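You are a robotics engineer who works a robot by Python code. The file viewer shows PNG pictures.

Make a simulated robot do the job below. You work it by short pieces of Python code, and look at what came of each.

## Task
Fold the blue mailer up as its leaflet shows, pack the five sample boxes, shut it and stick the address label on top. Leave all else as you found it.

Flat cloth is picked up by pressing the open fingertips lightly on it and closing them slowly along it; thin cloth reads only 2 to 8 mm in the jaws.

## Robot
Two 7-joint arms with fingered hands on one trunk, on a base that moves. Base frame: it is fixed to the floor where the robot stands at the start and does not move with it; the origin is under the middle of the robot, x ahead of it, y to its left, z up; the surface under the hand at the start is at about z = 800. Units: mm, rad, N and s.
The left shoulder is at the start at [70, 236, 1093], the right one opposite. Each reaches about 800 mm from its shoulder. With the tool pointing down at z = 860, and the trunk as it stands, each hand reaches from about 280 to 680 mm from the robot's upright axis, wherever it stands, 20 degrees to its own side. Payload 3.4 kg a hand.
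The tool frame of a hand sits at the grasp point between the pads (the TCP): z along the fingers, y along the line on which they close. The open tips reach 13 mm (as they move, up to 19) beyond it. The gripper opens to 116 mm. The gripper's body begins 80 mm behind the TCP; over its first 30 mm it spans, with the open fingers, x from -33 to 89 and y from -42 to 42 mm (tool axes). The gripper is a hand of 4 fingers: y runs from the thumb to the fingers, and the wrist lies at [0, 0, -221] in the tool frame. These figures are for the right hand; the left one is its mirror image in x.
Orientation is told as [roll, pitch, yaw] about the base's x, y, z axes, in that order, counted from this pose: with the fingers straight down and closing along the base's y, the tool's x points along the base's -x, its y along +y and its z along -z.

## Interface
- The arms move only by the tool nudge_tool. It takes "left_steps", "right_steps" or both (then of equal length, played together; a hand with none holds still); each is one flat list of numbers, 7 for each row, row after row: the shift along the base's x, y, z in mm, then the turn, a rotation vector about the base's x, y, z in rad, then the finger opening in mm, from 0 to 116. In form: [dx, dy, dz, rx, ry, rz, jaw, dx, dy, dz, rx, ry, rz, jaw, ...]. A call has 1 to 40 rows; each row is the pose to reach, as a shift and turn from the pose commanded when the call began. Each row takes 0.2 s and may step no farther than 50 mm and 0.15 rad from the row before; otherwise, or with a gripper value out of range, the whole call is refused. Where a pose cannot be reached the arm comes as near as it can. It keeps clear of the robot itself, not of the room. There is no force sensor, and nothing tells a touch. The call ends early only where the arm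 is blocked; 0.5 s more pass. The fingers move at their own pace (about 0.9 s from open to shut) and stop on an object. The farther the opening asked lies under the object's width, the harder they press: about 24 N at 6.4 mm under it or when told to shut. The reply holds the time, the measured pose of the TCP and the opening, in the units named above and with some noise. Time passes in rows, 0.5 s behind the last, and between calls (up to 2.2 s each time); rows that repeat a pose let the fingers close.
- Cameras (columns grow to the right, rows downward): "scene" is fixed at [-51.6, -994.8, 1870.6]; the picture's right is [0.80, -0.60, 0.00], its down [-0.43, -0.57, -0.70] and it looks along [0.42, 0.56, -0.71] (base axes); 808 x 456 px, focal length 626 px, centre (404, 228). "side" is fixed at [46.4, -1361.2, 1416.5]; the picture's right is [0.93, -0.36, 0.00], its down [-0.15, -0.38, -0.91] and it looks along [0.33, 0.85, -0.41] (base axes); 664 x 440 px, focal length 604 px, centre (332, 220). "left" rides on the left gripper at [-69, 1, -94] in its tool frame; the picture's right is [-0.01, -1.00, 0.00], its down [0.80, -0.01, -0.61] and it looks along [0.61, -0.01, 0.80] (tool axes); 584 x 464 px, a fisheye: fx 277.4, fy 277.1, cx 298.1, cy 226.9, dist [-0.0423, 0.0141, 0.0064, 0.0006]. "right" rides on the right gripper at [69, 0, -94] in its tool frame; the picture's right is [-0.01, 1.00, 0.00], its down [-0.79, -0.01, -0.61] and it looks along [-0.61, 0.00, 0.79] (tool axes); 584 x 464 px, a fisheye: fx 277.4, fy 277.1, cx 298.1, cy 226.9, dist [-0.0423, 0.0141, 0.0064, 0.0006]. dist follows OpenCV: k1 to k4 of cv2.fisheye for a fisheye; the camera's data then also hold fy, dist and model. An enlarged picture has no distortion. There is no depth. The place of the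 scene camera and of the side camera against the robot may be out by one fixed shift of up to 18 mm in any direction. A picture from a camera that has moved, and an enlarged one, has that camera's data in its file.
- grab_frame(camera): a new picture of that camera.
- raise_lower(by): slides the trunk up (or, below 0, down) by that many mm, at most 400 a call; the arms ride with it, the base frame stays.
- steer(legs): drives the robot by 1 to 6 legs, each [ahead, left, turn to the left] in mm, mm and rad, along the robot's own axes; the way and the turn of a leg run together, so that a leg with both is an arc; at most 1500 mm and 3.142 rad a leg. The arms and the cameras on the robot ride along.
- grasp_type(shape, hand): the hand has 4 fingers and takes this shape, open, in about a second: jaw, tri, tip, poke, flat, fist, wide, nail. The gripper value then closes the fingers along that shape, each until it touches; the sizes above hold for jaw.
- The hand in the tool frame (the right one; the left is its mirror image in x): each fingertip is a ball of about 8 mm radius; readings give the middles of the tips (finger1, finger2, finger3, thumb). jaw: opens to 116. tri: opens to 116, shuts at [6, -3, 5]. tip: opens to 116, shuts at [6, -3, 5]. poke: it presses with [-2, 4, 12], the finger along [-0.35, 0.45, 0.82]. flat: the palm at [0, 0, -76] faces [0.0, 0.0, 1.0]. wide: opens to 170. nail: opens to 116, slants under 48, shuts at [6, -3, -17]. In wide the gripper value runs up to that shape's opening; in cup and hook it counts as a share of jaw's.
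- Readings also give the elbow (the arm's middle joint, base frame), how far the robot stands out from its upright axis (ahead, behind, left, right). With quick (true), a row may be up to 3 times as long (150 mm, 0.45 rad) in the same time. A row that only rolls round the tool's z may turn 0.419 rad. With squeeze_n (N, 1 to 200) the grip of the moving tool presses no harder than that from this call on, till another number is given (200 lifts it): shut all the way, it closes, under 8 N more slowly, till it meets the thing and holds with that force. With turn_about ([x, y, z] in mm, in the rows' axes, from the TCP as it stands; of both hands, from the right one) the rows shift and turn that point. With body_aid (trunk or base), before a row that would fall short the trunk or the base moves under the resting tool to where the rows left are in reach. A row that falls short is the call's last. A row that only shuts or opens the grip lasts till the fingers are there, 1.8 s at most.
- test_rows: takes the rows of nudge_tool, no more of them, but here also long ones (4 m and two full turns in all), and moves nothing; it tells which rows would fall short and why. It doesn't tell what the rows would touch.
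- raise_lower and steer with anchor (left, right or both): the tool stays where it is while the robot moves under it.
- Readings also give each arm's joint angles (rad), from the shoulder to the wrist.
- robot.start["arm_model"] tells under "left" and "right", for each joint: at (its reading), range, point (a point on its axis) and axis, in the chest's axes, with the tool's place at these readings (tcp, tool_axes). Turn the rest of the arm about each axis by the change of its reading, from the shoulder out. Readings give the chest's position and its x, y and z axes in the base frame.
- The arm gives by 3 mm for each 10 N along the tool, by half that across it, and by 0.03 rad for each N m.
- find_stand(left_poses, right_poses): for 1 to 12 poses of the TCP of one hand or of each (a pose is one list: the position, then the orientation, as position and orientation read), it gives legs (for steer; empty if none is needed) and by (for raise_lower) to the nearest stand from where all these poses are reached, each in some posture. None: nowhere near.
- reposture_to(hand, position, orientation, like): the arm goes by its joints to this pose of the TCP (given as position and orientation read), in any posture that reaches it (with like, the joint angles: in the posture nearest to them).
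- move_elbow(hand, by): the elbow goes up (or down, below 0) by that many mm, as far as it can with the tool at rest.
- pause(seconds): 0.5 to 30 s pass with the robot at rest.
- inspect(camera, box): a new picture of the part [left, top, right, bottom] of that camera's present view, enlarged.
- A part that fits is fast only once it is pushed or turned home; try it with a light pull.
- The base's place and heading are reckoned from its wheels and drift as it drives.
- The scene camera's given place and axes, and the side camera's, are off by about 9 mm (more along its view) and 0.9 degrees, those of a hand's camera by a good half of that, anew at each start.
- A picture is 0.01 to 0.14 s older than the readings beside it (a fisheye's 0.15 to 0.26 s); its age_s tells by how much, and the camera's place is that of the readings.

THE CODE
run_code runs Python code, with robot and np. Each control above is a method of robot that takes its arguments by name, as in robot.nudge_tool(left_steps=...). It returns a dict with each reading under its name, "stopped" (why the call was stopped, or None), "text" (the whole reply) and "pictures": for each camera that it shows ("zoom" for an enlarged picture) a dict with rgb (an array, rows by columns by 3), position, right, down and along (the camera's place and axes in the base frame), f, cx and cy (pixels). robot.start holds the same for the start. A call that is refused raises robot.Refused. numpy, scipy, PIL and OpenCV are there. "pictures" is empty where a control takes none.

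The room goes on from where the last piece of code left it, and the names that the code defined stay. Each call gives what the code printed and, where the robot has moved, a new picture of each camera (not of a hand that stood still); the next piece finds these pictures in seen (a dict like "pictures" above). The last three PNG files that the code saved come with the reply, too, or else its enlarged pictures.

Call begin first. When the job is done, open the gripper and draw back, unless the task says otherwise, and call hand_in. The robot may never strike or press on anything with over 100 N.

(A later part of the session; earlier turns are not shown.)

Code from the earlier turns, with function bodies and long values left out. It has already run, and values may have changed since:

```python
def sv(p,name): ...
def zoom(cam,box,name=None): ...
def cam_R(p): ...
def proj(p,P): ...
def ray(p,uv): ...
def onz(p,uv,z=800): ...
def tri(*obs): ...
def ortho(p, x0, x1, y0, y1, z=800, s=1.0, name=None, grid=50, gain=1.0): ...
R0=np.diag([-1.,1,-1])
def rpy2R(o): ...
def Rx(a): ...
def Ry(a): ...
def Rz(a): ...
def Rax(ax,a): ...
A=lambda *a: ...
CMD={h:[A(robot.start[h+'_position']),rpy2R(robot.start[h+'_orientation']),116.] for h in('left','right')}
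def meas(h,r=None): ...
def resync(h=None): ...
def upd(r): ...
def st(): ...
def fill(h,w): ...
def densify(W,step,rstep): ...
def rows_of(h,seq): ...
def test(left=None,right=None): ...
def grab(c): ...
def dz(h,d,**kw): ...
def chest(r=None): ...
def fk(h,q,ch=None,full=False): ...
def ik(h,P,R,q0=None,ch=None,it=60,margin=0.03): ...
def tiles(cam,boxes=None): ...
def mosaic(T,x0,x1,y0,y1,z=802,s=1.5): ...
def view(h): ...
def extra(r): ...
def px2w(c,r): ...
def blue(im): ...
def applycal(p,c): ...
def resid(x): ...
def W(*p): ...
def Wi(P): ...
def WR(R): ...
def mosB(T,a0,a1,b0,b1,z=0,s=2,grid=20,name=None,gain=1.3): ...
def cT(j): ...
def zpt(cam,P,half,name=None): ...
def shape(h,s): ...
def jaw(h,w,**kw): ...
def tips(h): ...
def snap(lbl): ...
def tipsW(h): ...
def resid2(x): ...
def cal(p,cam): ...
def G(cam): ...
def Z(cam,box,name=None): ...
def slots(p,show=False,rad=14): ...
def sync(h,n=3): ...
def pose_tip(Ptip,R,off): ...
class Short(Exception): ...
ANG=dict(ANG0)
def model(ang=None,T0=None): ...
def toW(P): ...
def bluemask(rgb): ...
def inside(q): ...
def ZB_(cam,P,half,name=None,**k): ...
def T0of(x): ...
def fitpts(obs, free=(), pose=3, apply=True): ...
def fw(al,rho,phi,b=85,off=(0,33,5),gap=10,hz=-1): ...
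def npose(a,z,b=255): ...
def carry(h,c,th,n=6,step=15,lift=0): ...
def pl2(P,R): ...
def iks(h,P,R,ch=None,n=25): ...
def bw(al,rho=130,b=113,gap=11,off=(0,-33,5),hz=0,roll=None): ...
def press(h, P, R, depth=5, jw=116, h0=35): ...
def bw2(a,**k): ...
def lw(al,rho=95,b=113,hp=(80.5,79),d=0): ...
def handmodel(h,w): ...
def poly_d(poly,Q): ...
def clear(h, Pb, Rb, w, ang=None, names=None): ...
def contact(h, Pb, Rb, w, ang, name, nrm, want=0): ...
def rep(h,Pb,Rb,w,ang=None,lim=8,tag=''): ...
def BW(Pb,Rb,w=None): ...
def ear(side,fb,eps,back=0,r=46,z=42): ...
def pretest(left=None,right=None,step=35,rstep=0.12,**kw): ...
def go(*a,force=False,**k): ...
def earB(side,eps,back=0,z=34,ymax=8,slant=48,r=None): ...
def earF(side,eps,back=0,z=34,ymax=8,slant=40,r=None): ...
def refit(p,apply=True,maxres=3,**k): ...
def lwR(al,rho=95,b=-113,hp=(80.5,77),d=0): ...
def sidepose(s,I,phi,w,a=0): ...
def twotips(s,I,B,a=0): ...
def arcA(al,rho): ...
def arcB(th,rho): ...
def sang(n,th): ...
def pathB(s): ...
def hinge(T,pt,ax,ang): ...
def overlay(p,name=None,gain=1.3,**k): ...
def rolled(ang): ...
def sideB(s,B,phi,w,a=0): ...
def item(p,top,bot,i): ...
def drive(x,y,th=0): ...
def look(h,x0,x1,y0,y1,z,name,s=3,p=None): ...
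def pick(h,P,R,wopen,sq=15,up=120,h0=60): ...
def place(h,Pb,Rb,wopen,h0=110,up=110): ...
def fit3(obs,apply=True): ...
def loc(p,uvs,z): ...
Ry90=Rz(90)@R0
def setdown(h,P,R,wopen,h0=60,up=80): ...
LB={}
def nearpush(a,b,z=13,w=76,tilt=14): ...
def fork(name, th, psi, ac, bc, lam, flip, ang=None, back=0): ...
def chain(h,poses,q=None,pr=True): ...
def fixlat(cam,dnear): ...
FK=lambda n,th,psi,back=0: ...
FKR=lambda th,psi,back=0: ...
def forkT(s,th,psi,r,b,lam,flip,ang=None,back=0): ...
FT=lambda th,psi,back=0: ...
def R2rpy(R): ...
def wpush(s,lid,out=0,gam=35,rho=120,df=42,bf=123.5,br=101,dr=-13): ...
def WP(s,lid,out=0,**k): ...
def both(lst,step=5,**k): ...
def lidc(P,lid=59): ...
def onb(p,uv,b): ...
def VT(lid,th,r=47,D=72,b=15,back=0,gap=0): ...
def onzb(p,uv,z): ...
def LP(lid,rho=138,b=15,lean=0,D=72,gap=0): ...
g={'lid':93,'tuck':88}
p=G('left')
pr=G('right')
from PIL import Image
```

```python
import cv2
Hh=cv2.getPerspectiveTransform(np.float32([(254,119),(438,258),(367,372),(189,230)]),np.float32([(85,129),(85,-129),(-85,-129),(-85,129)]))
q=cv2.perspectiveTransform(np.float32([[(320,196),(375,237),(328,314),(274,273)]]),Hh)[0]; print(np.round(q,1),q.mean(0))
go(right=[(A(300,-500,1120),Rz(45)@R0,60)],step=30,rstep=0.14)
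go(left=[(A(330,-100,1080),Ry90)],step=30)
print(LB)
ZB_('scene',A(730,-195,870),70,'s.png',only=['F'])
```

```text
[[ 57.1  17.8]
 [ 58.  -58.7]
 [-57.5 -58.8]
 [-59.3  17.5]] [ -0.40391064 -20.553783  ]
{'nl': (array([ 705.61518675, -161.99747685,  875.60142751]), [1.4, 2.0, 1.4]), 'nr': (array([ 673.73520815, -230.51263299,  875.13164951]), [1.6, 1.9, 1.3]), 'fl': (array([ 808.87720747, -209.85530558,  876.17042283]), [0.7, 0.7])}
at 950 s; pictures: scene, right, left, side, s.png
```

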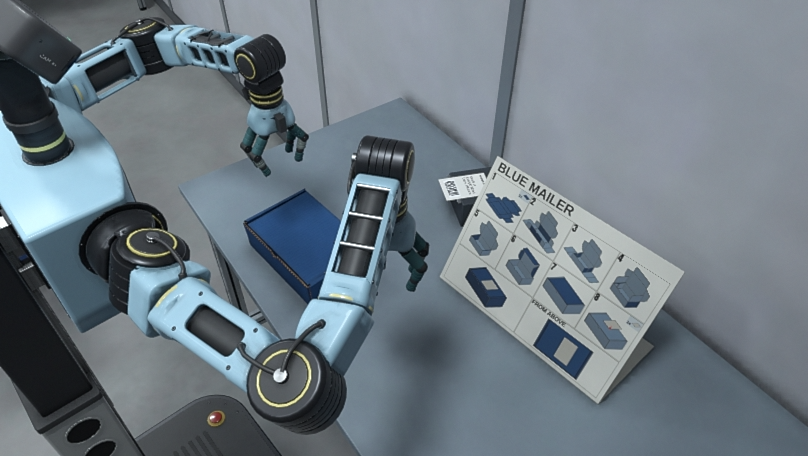

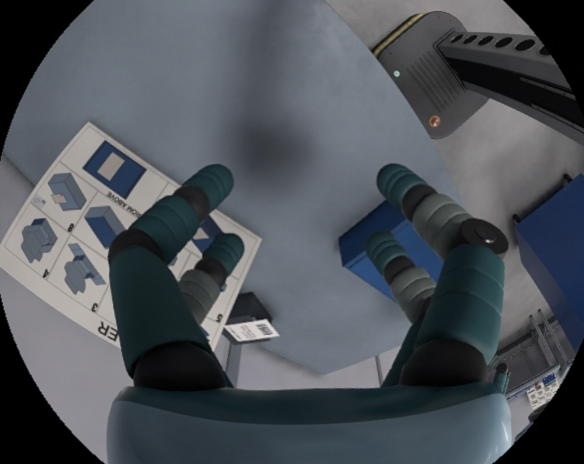

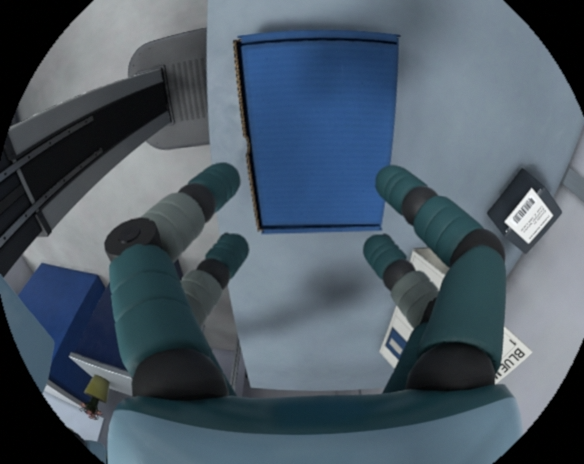

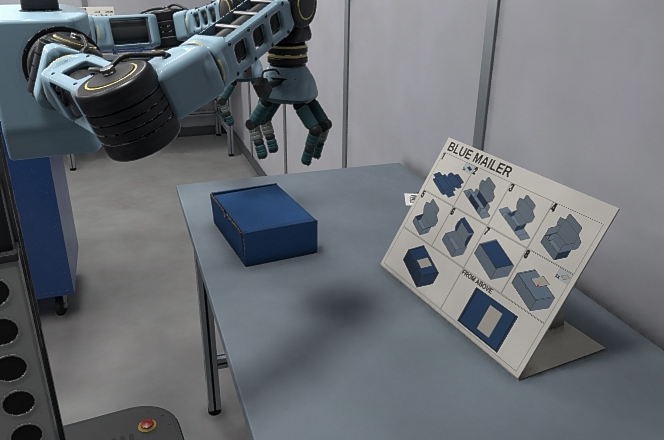

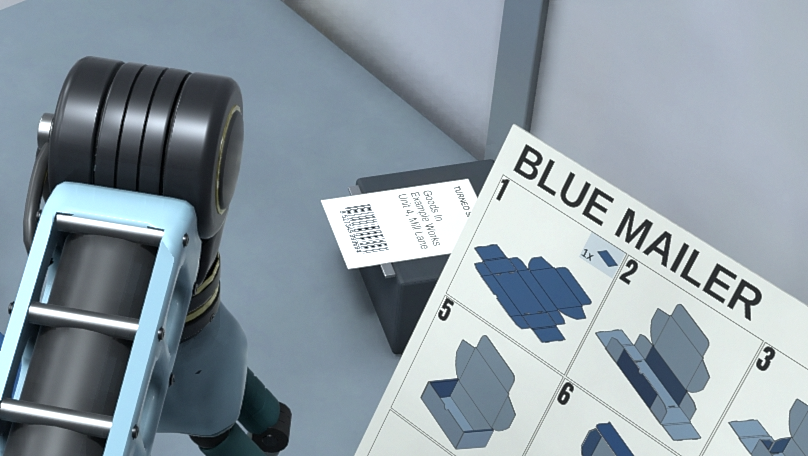

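```python
go(left=[(A(340,-40,1130),Ry90)],right=[(A(200,-520,1130),Rz(60)@R0)],step=30)
r=upd(robot.raise_lower(by=-100)); sync('left',1); sync('right',1)
drive(60,-135,2.26); st()
LC=A(689.7,-196.3,875.4); LY=-24.9
def LPk(back,pitch=15,dz=0,inn=13):
    u=Rz(LY)@A(1,0,0); R=Rz(LY)@Ry(-(90-pitch))@Ry90
    return LC+u*(inn-back)+A(0,0,dz)-R@A(0,0,4.6),R
print(pretest(left=[(A(560,-100,1000),Rz(-20)@Ry(-45)@Ry90),LPk(70,25,50),LPk(50),LPk(0)],step=25))
chain('left',[(A(560,-100,1000),Rz(-20)@Ry(-45)@Ry90),LPk(70,25,50),LPk(50),LPk(0)])
```

```text
drive [57.8, -130.5, 0.044] None []
left [ 489.2  -21.3 1030.1] rpy [ 0.2  0.2 90. ] w 55.5 err [-0.2 -0.2 -1. ] [ 0. -0. -0.] q [ 1.72  0.58 -1.4   1.79  1.75 -1.79 -1.95] elb [ 353.  243. 1183.]
right [ 346.5 -503.9 1029.8] rpy [-0.1  0.  60.3] w 59.1 err [0. 0. 0.] [ 0. -0. -0.] q [ 1.28  1.96 -0.88  2.38 -1.19  1.77  1.06] elb [  76. -632. 1180.]
t 958.2 base [57.8, -130.5, 0.044] chest z 1140.6 stopped None
([], 19)
[ 560. -100. 1000.] [ 1.61  0.62 -1.56  2.12  0.89 -1.26 -1.92] e 0.0 elb [ 349.  252. 1151.]
[ 634. -171.  927.] [ 1.34  0.42 -1.7   1.8   0.17 -0.93 -1.69] e 0.0 elb [ 367.  201. 1078.]
[ 652. -179.  877.] [ 1.13  0.35 -1.71  1.6  -0.32 -0.83 -1.46] e 0.0 elb [ 353.  183. 1024.]
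[ 697. -200.  877.] [ 1.15  0.21 -1.69  1.34 -0.28 -0.7  -1.45] e 0.0 elb [ 364.  145. 1027.]
at 958 s; pictures: scene, right, left, side
```

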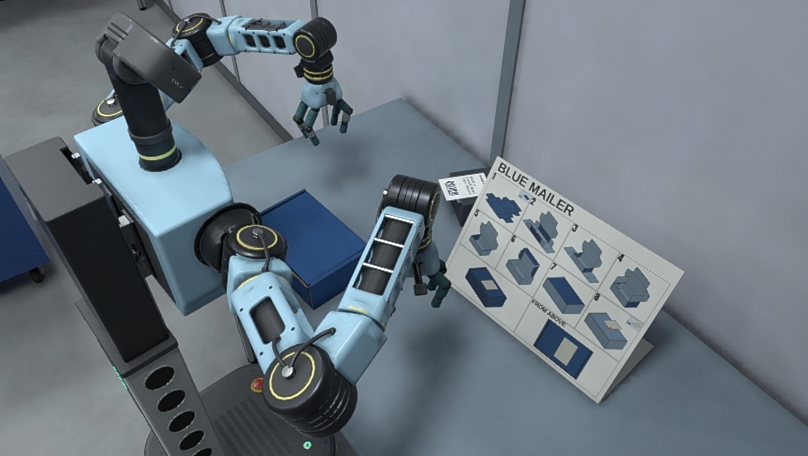

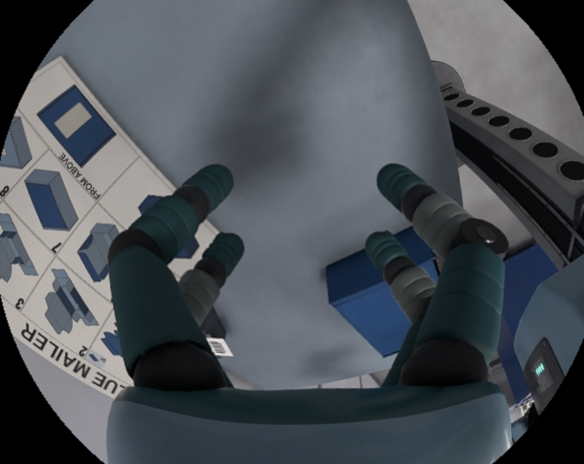

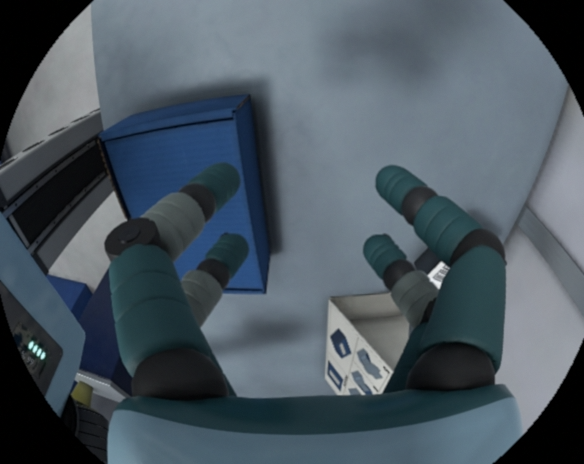

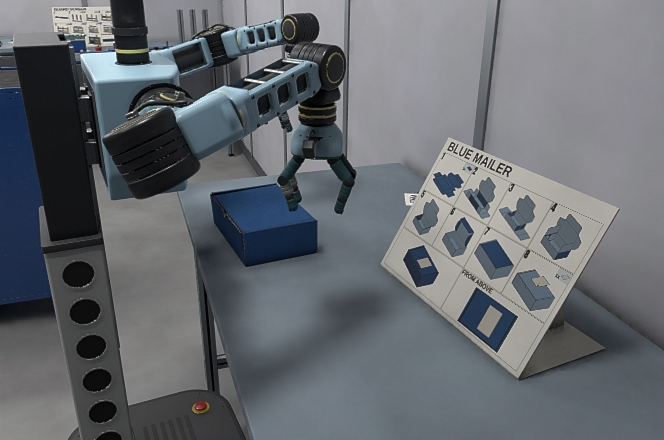

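```python
go(left=[(A(560,-100,1010),Rz(-20)@Ry(-35)@Ry90,70),(A(670,-185,965),Rz(LY)@Ry(-25)@Ry90)],step=25); st()
p1=G('left'); z1=ZB_('left',A(735,-215,876),85,'z1.png',only=['F'])
go(left=[LPk(50,30,25)],step=20); st()
p2=G('left'); z2=ZB_('left',A(725,-212,870),75,'z2.png',only=['F'])
```

```text
left [ 670.9 -184.5  965.7] rpy [-24.9   0.1  65.4] w 68.8 err [0.9 0.5 0.7] [0.  0.1 0.3] q [ 1.6   0.01 -1.51  1.04  1.33 -1.27 -2.56] elb [ 395.   93. 1147.]
right [ 346.3 -503.6 1029.9] rpy [-0.1  0.  60.3] w 59.1 err [-0.2  0.3  0.1] [ 0. -0. -0.] q [ 1.28  1.95 -0.87  2.38 -1.19  1.78  1.07] elb [  80. -633. 1177.]
t 961.2 base [57.8, -130.5, 0.044] chest z 1138.0 stopped None
left [ 653.3 -180.4  902.2] rpy [-60.   -0.2  65.1] w 68.9 err [ 0.8 -1.4 -0.5] [ 0.1 -0.1  0. ] q [ 1.34  0.34 -1.69  1.67  0.29 -0.89 -1.78] elb [ 375.  181. 1070.]
right [ 346.5 -504.  1029.8] rpy [-0.1  0.  60.3] w 59.1 err [ 0.  -0.1  0. ] [ 0. -0. -0.] q [ 1.28  1.95 -0.88  2.37 -1.19  1.78  1.06] elb [  80. -633. 1177.]
t 963.0 base [57.8, -130.5, 0.044] chest z 1138.0 stopped None
at 963 s; pictures: scene, left, side, z1.png, z2.png
```

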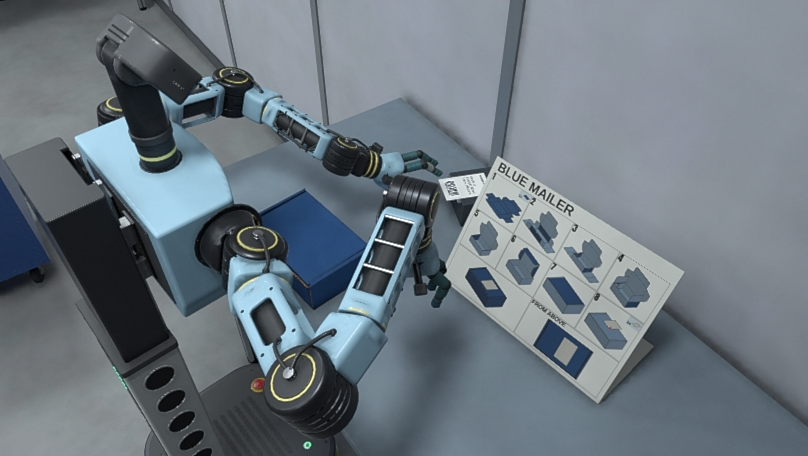

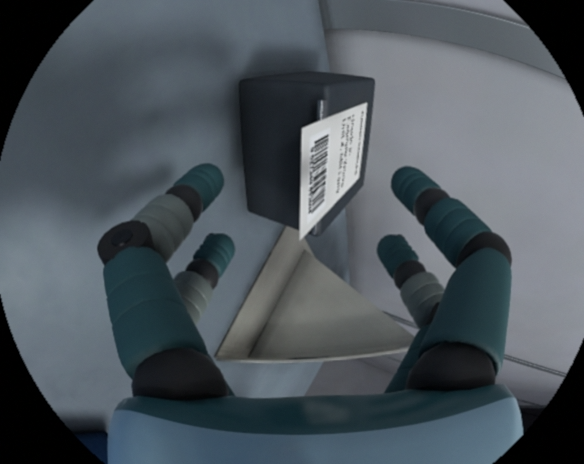

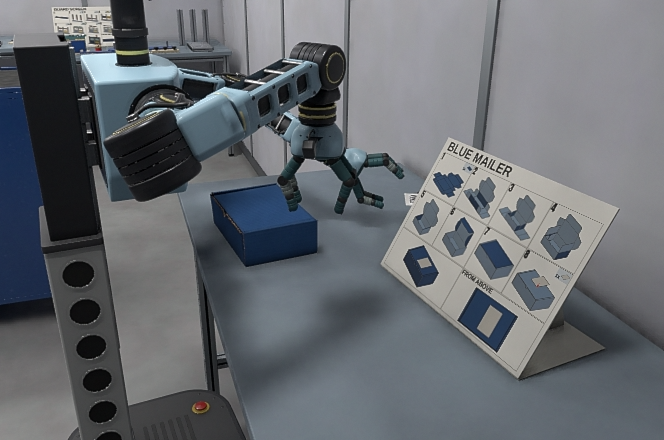

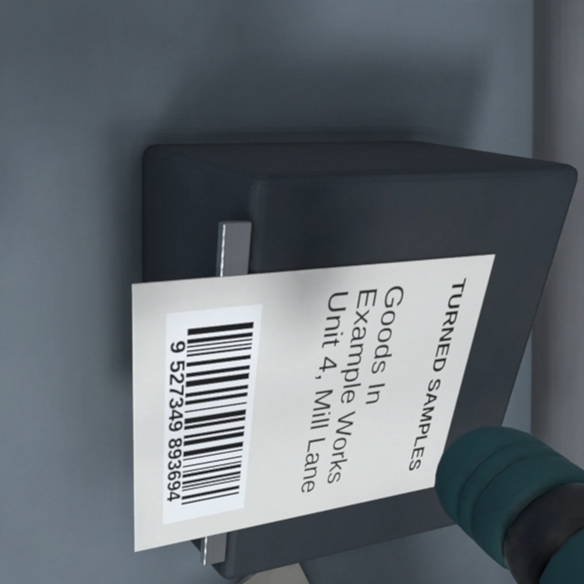

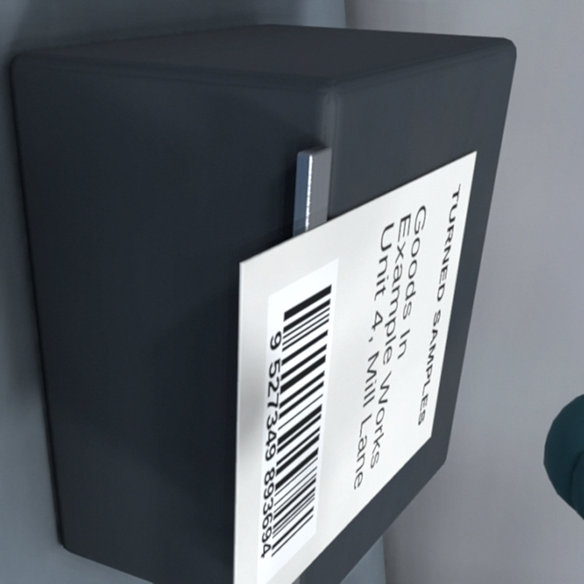

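```python
nl=tri((z1,(133,284)),(z2,(240,263))); fl=tri((z1,(495,254)),(z2,(476,152))); lip=tri((z1,(224,222)),(z2,(312,153)))
nr=tri((z1,(135,551)),(p2,(300,240)))
for n,v in(('nl',nl),('fl',fl),('nr',nr),('lip',lip)): print(n,np.round(v[0],1),v[1])
u=fl[0]-nl[0]; print('len',np.linalg.norm(u),'dir',np.degrees(np.arctan2(u[1],u[0])),'wid',np.linalg.norm(nr[0]-nl[0])); u/=np.linalg.norm(u)
print('overhang to lip',(lip[0]-nl[0])@u)
body=tri((z1,(250,181)),(z2,(330,90))); print('body corner',np.round(body[0],1),(body[0]-nl[0])@u)
```

```text
nl [ 704.2 -178.   873. ] [0.1, 0.1]
fl [ 808.3 -227.7  876.7] [0.1, 0.1]
nr [ 670.2 -247.5  873.4] [0.1, 0.1]
lip [ 731.6 -177.2  873.3] [0.1, 0.1]
len 115.40524540100478 dir -25.544199969826586 wid 77.37782615872172
overhang to lip 24.393701124679573
body corner [ 741.6 -172.3  872.9] 31.266476563842964
at 963 s; pictures: none, as the robot has not moved
```

```python
LC=(nl[0]+nr[0])/2; LY=-25.6; print(LC)
jaw('left',36); sync('left',2)
go(left=[LPk(28,20,3,inn=12)],step=10)
print(np.round(meas('left')[0]-CMD['left'][0],1))
go(left=[LPk(0,15,0.5,inn=12)],step=6); st()
uu=Rz(LY)@A(1,0,0); vv=Rz(LY)@A(0,1,0)
print([np.round([(t-LC)@uu,(t-LC)@vv,(t-LC)[2]],1).tolist() for t in tipsW('left')])
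p=G('left'); Image.fromarray(p['rgb']).resize((1168,928),Image.LANCZOS).save('l.png')
ZB_('side',A(680,-200,875),60,'s.png',only=['F'])
```

```text
[ 687.216885   -212.73719629  873.16579718]
[-0.4  0.6 -0.1]
left [ 692.1 -214.1  873.7] rpy [-74.6   0.5  64.4] w 36.0 err [-1.9  1.9 -1.2] [-0.2  0.6 -0. ] q [ 1.12  0.19 -1.64  1.35 -0.28 -0.7  -1.5 ] elb [ 362.  141. 1014.]
right [ 346.5 -504.  1029.8] rpy [-0.1  0.  60.3] w 59.1 err [ 0.  -0.1  0. ] [ 0. -0. -0.] q [ 1.28  1.95 -0.88  2.37 -1.19  1.78  1.06] elb [  80. -633. 1177.]
t 968.6 base [57.8, -130.5, 0.044] chest z 1138.0 stopped None
[[2.6, 20.4, -26.3], [1.5, -18.7, -25.8], [15.8, -18.4, 24.8], [16.7, 20.9, 24.8]]
at 969 s; pictures: scene, left, side, l.png, s.png
```

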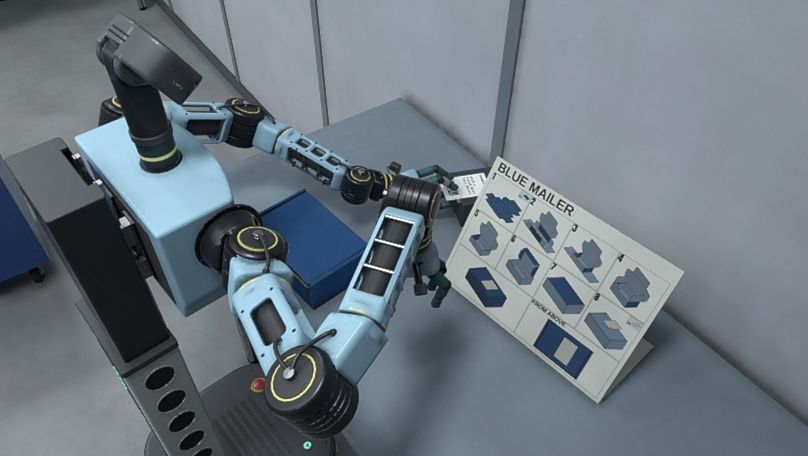

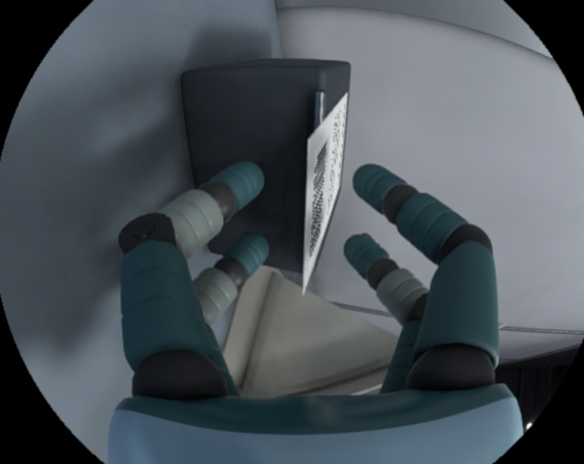

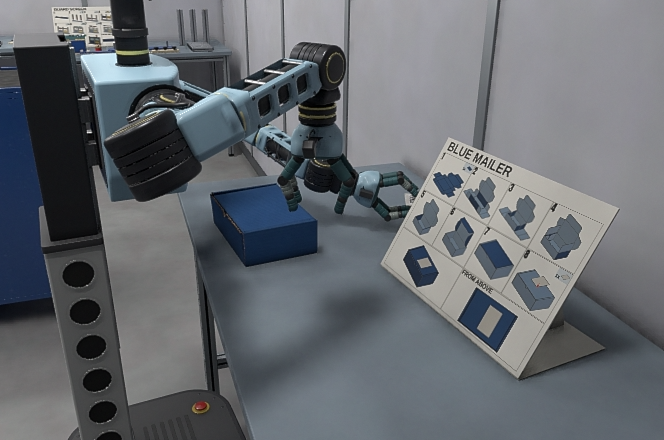

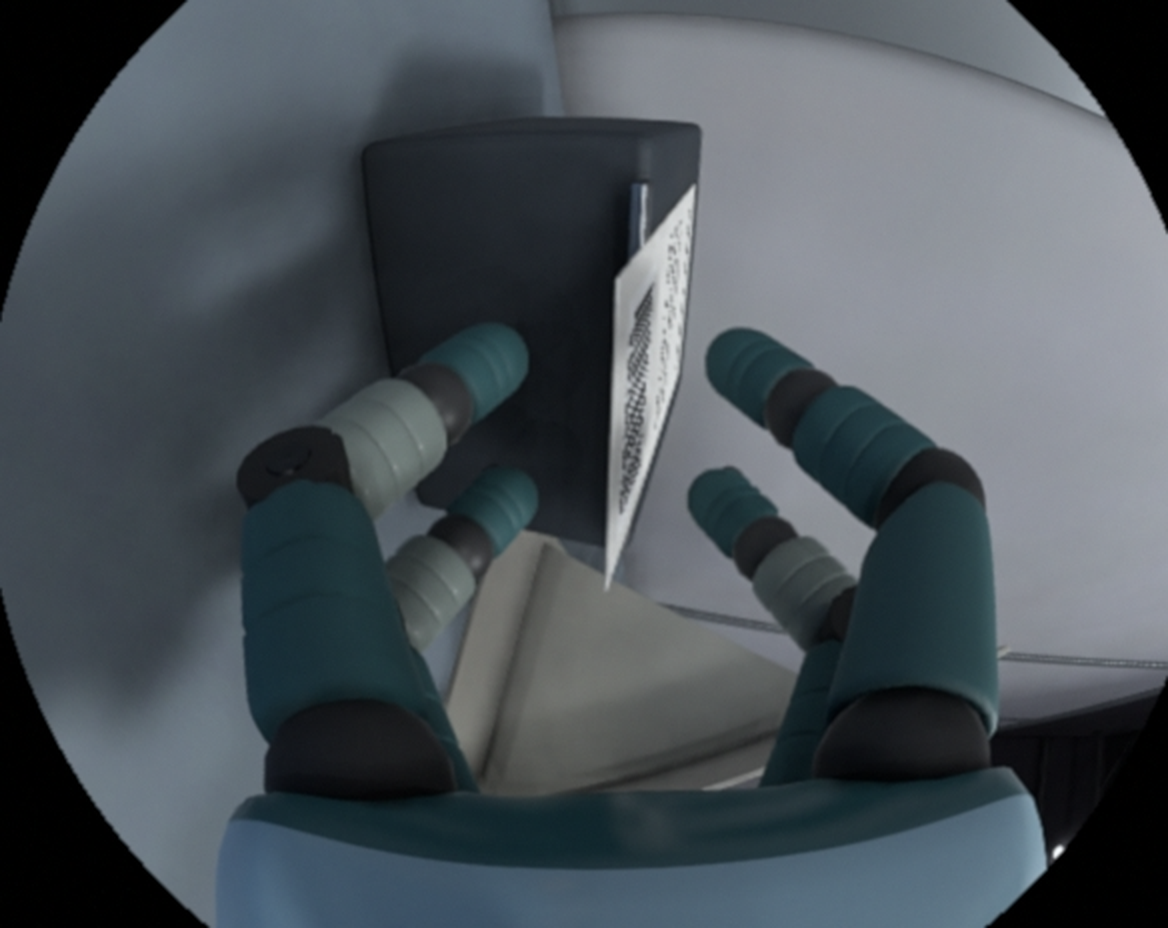

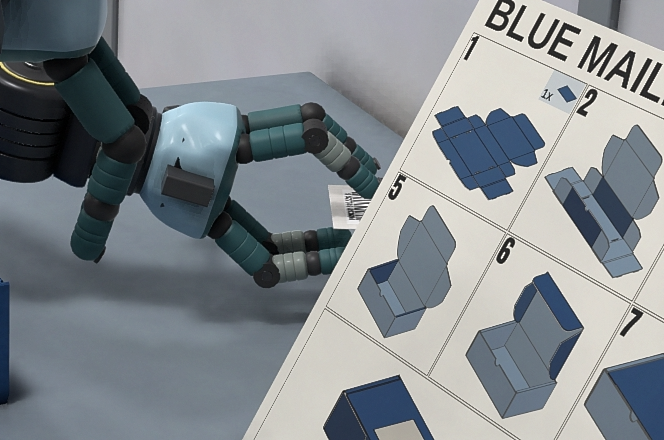

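```python
go(left=[LPk(0,15,1.8,inn=16)],step=3)
lt=lambda: [np.round([(t-LC)@uu,(t-LC)@vv,(t-LC)[2]],1).tolist() for t in tipsW('left')]
jaw('left',14); print(lt())
jaw('left',0,squeeze_n=14); upd(robot.pause(seconds=0.5)); print(lt(),tips('left').tolist()); st()
p=G('left'); Image.fromarray(p['rgb']).resize((876,696),Image.LANCZOS).save('l0.png')
go(left=[LPk(0,15,12,inn=16.5)],step=3); print(lt())
p=G('left'); Image.fromarray(p['rgb']).resize((876,696),Image.LANCZOS).save('l.png')
ZB_('scene',A(730,-195,870),60,'s.png',only=['F'])
```

```text
[[11.5, 19.8, -12.3], [10.9, -16.8, -11.5], [18.6, -17.7, 17.0], [18.5, 20.4, 17.4]]
[[13.1, 21.2, -3.3], [13.1, -17.1, -3.8], [15.4, -17.6, 7.0], [15.9, 20.1, 7.8]] [[-19.9, 5.1, 4.0], [18.4, 5.9, 4.3], [19.0, -5.2, 3.6], [-18.7, -6.3, 3.8]]
left [ 697.3 -216.1  876. ] rpy [-74.7   0.5  64.3] w 0.2 err [-0.3  1.6 -0.2] [-0.3  0.5 -0.1] q [ 1.13  0.18 -1.64  1.33 -0.27 -0.69 -1.5 ] elb [ 366.  134. 1022.]
right [ 346.7 -504.  1029.7] rpy [-0.1  0.  60.3] w 59.1 err [ 0.2 -0.1 -0.1] [ 0. -0. -0.] q [ 1.28  1.95 -0.88  2.37 -1.19  1.78  1.06] elb [  80. -633. 1177.]
t 972.8 base [57.8, -130.5, 0.044] chest z 1138.0 stopped None
[[12.2, 21.4, 4.5], [13.1, -17.3, 3.8], [15.3, -17.2, 14.0], [15.4, 20.3, 15.8]]
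at 974 s; pictures: scene, left, side, l0.png, l.png, s.png
```

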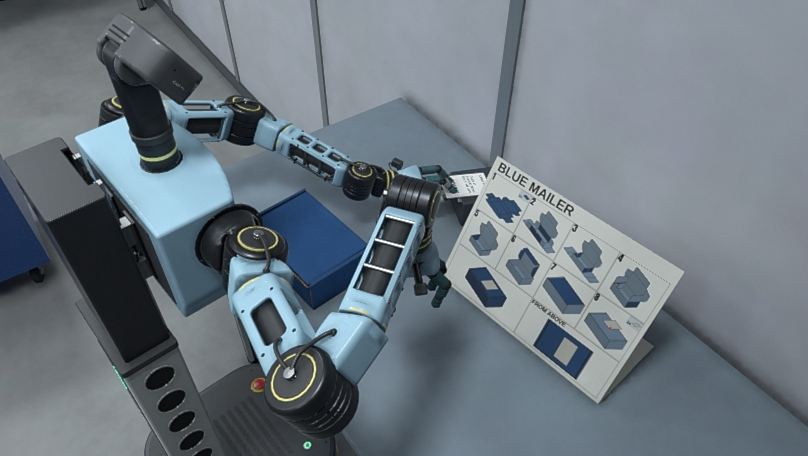

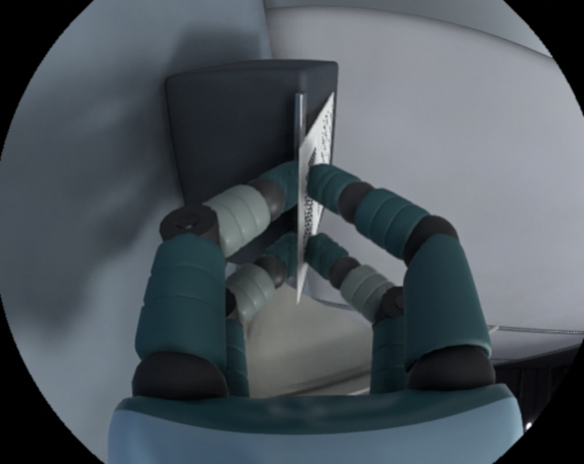

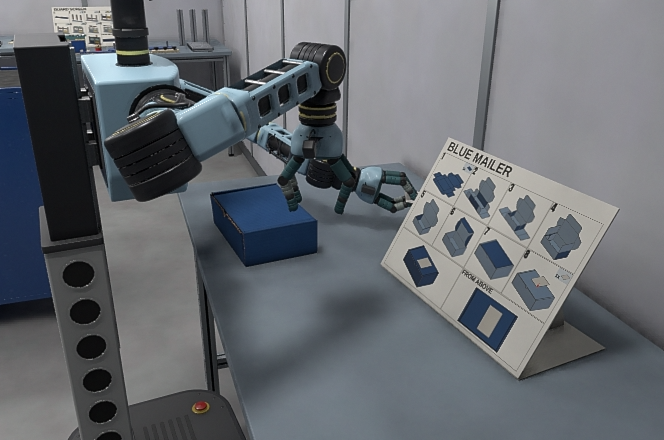

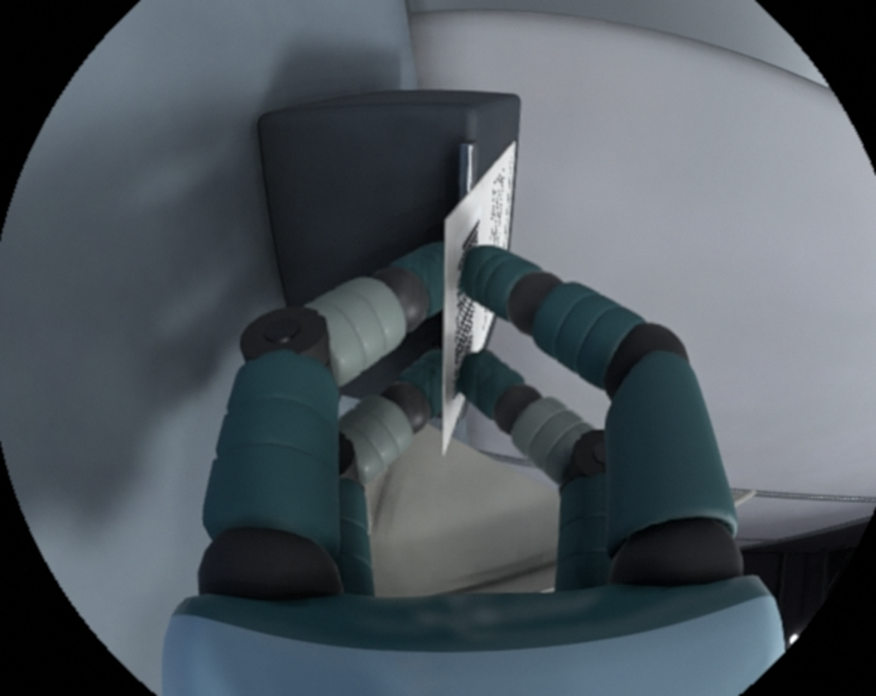

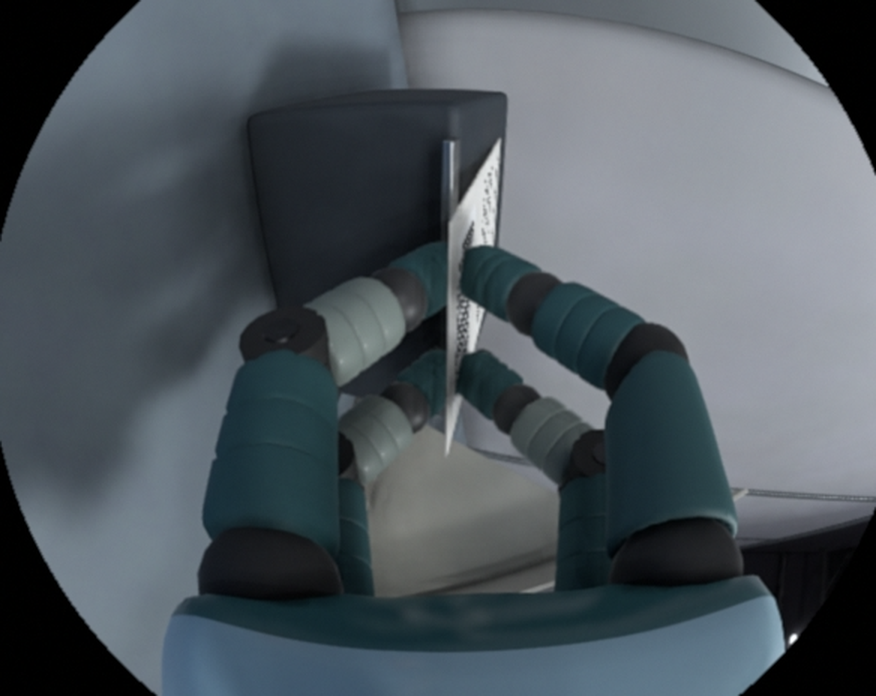

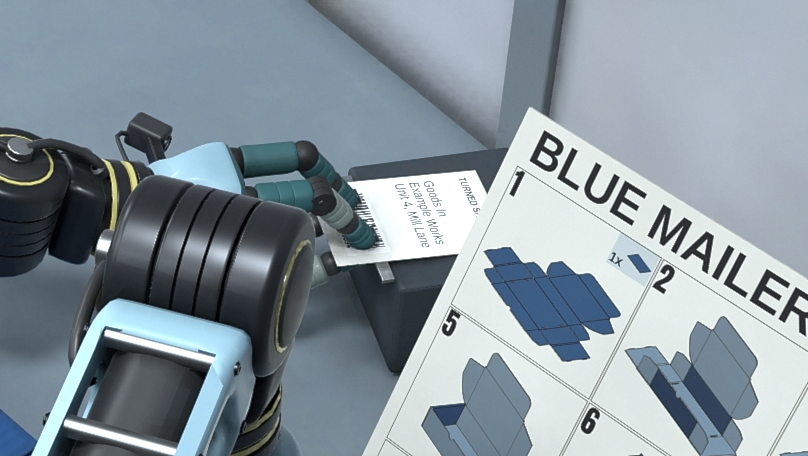

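```python
go(left=[LPk(0,15,30,inn=19),LPk(0,15,42,inn=19)],step=4); print(lt())
p=G('left'); Image.fromarray(p['rgb']).resize((876,696),Image.LANCZOS).save('l0.png')
go(left=[LPk(0,15,70,inn=15)],step=5); print(lt()); st()
p=G('left'); Image.fromarray(p['rgb']).resize((876,696),Image.LANCZOS).save('l.png')
ZB_('scene',A(730,-195,900),70,'s.png',only=['F'])
```

```text
[[16.7, 19.3, 37.5], [18.2, -19.7, 34.9], [17.2, -18.3, 45.7], [19.0, 17.7, 48.7]]
[[12.2, 19.6, 65.7], [14.5, -18.9, 64.6], [13.4, -18.7, 74.9], [14.5, 18.0, 76.9]]
left [ 696.4 -216.8  944.9] rpy [-75.    0.5  64.3] w 0.2 err [-0.3  0.5  0.5] [-0.5  0.2 -0.1] q [ 1.26  0.23 -1.62  1.48 -0.06 -0.77 -1.62] elb [ 376.  149. 1055.]
right [ 346.6 -504.  1029.7] rpy [-0.1  0.  60.3] w 59.1 err [ 0.1 -0.1 -0.1] [ 0. -0. -0.] q [ 1.28  1.95 -0.88  2.37 -1.19  1.78  1.06] elb [  80. -633. 1177.]
t 978.2 base [57.8, -130.5, 0.044] chest z 1138.0 stopped None
at 978 s; pictures: scene, left, side, l0.png, l.png, s.png
```

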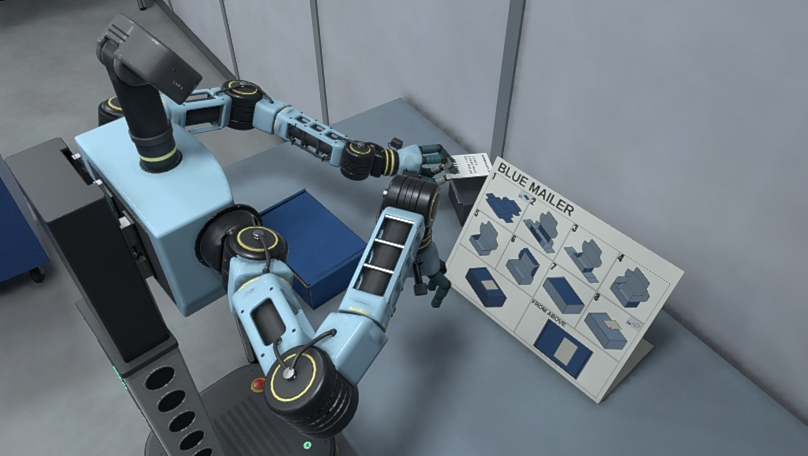

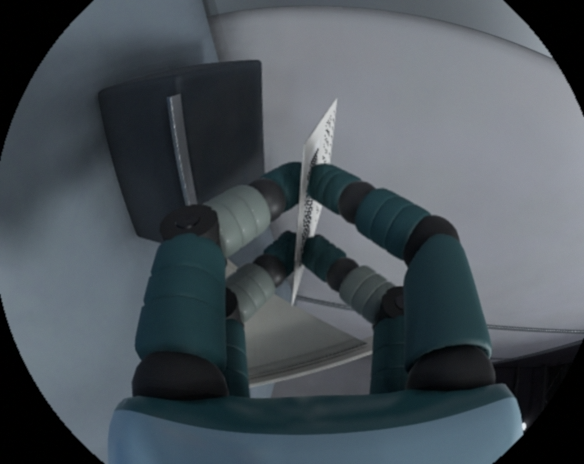

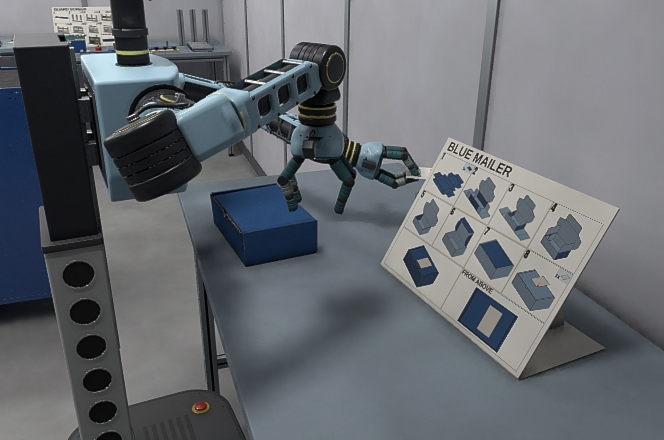

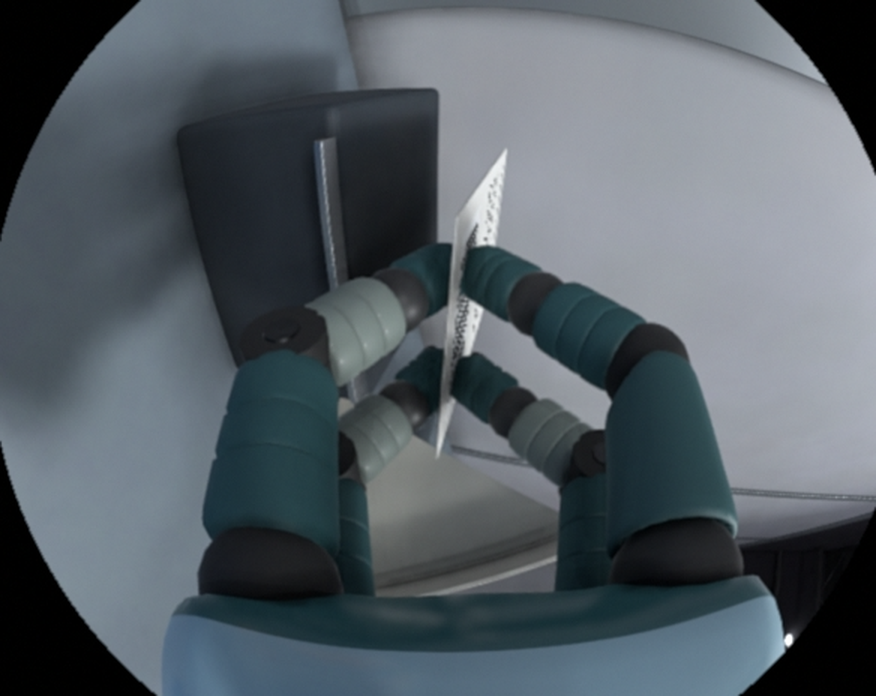

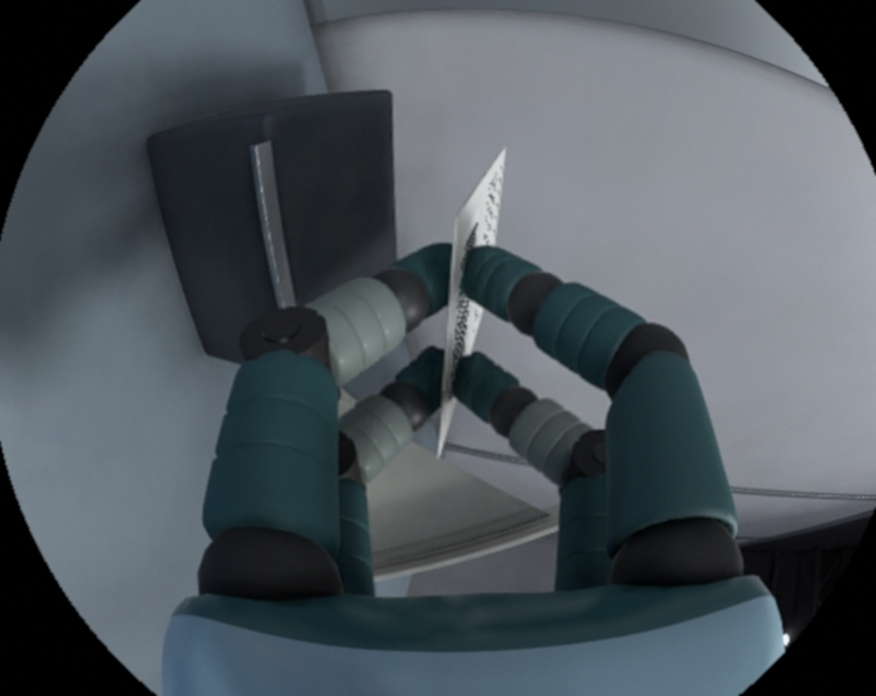

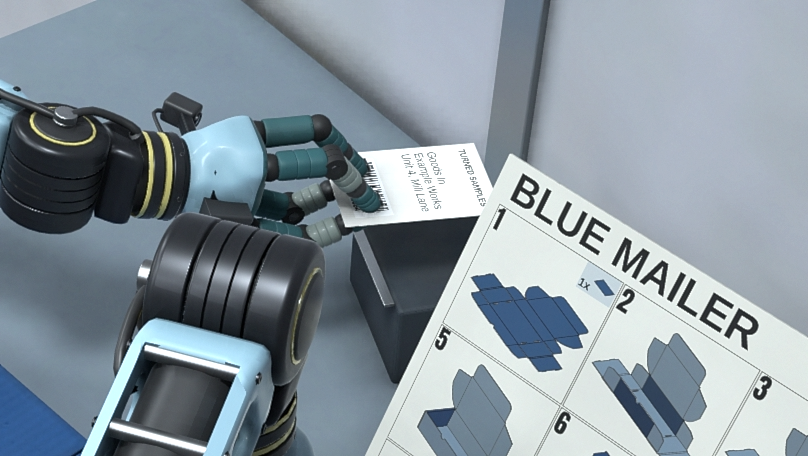

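```python
go(left=[(A(680,-190,1010),Rz(-10)@Ry(-62)@Ry90)],step=15,rstep=0.06)
drive(-180,-200,2.26); st()
go(right=[(A(250,-430,1050),Rz(92)@R0,100)],step=30,rstep=0.14)
go(right=[(A(330,-370,1010),Rx(20)@Rz(92)@R0)],step=30,rstep=0.14); st()
p=G('left'); overlay(p,'ov.png',s=2,only=['F','lid','sL','sR','bL','bR','Bk'])
pr=G('right'); overlay(pr,'ovr.png',s=2,only=['F','lid','sL','sR','bL','bR','Bk'])
```

```text
drive [-181.0, -203.9, 0.049] None []
left [ 443.  -257.4 1010.4] rpy [-62.    0.7  80. ] w 0.2 err [-0.1  0.   0. ] [-0.  0.  0.] q [ 1.44  0.18 -1.52  1.57  0.41 -1.23 -1.79] elb [ 150.   66. 1110.]
right [ 110.1 -573.6 1028.7] rpy [-0.1  0.1 60.4] w 59.1 err [0. 0. 0.] [ 0. -0. -0.] q [ 1.28  1.96 -0.89  2.38 -1.2   1.76  1.06] elb [-160. -700. 1181.]
t 984.5 base [-181.0, -203.9, 0.049] chest z 1141.6 stopped None
left [ 442.7 -258.2 1009.4] rpy [-62.    0.6  80. ] w 0.2 err [-0.4 -0.8 -1. ] [ 0.1 -0.   0. ] q [ 1.42  0.18 -1.52  1.57  0.39 -1.23 -1.78] elb [ 151.   70. 1112.]
right [ 330.9 -367.1 1009.7] rpy [ -0.5 -19.7  92. ] w 99.0 err [ 0.9  2.9 -0.3] [-0.3  0.2 -0.1] q [ 1.42  0.9  -1.16  1.67 -1.4   1.62  0.79] elb [ 102. -627. 1133.]
t 988.0 base [-181.0, -203.9, 0.049] chest z 1149.4 stopped None
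at 988 s; pictures: scene, right, left, side, ov.png, ovr.png
```

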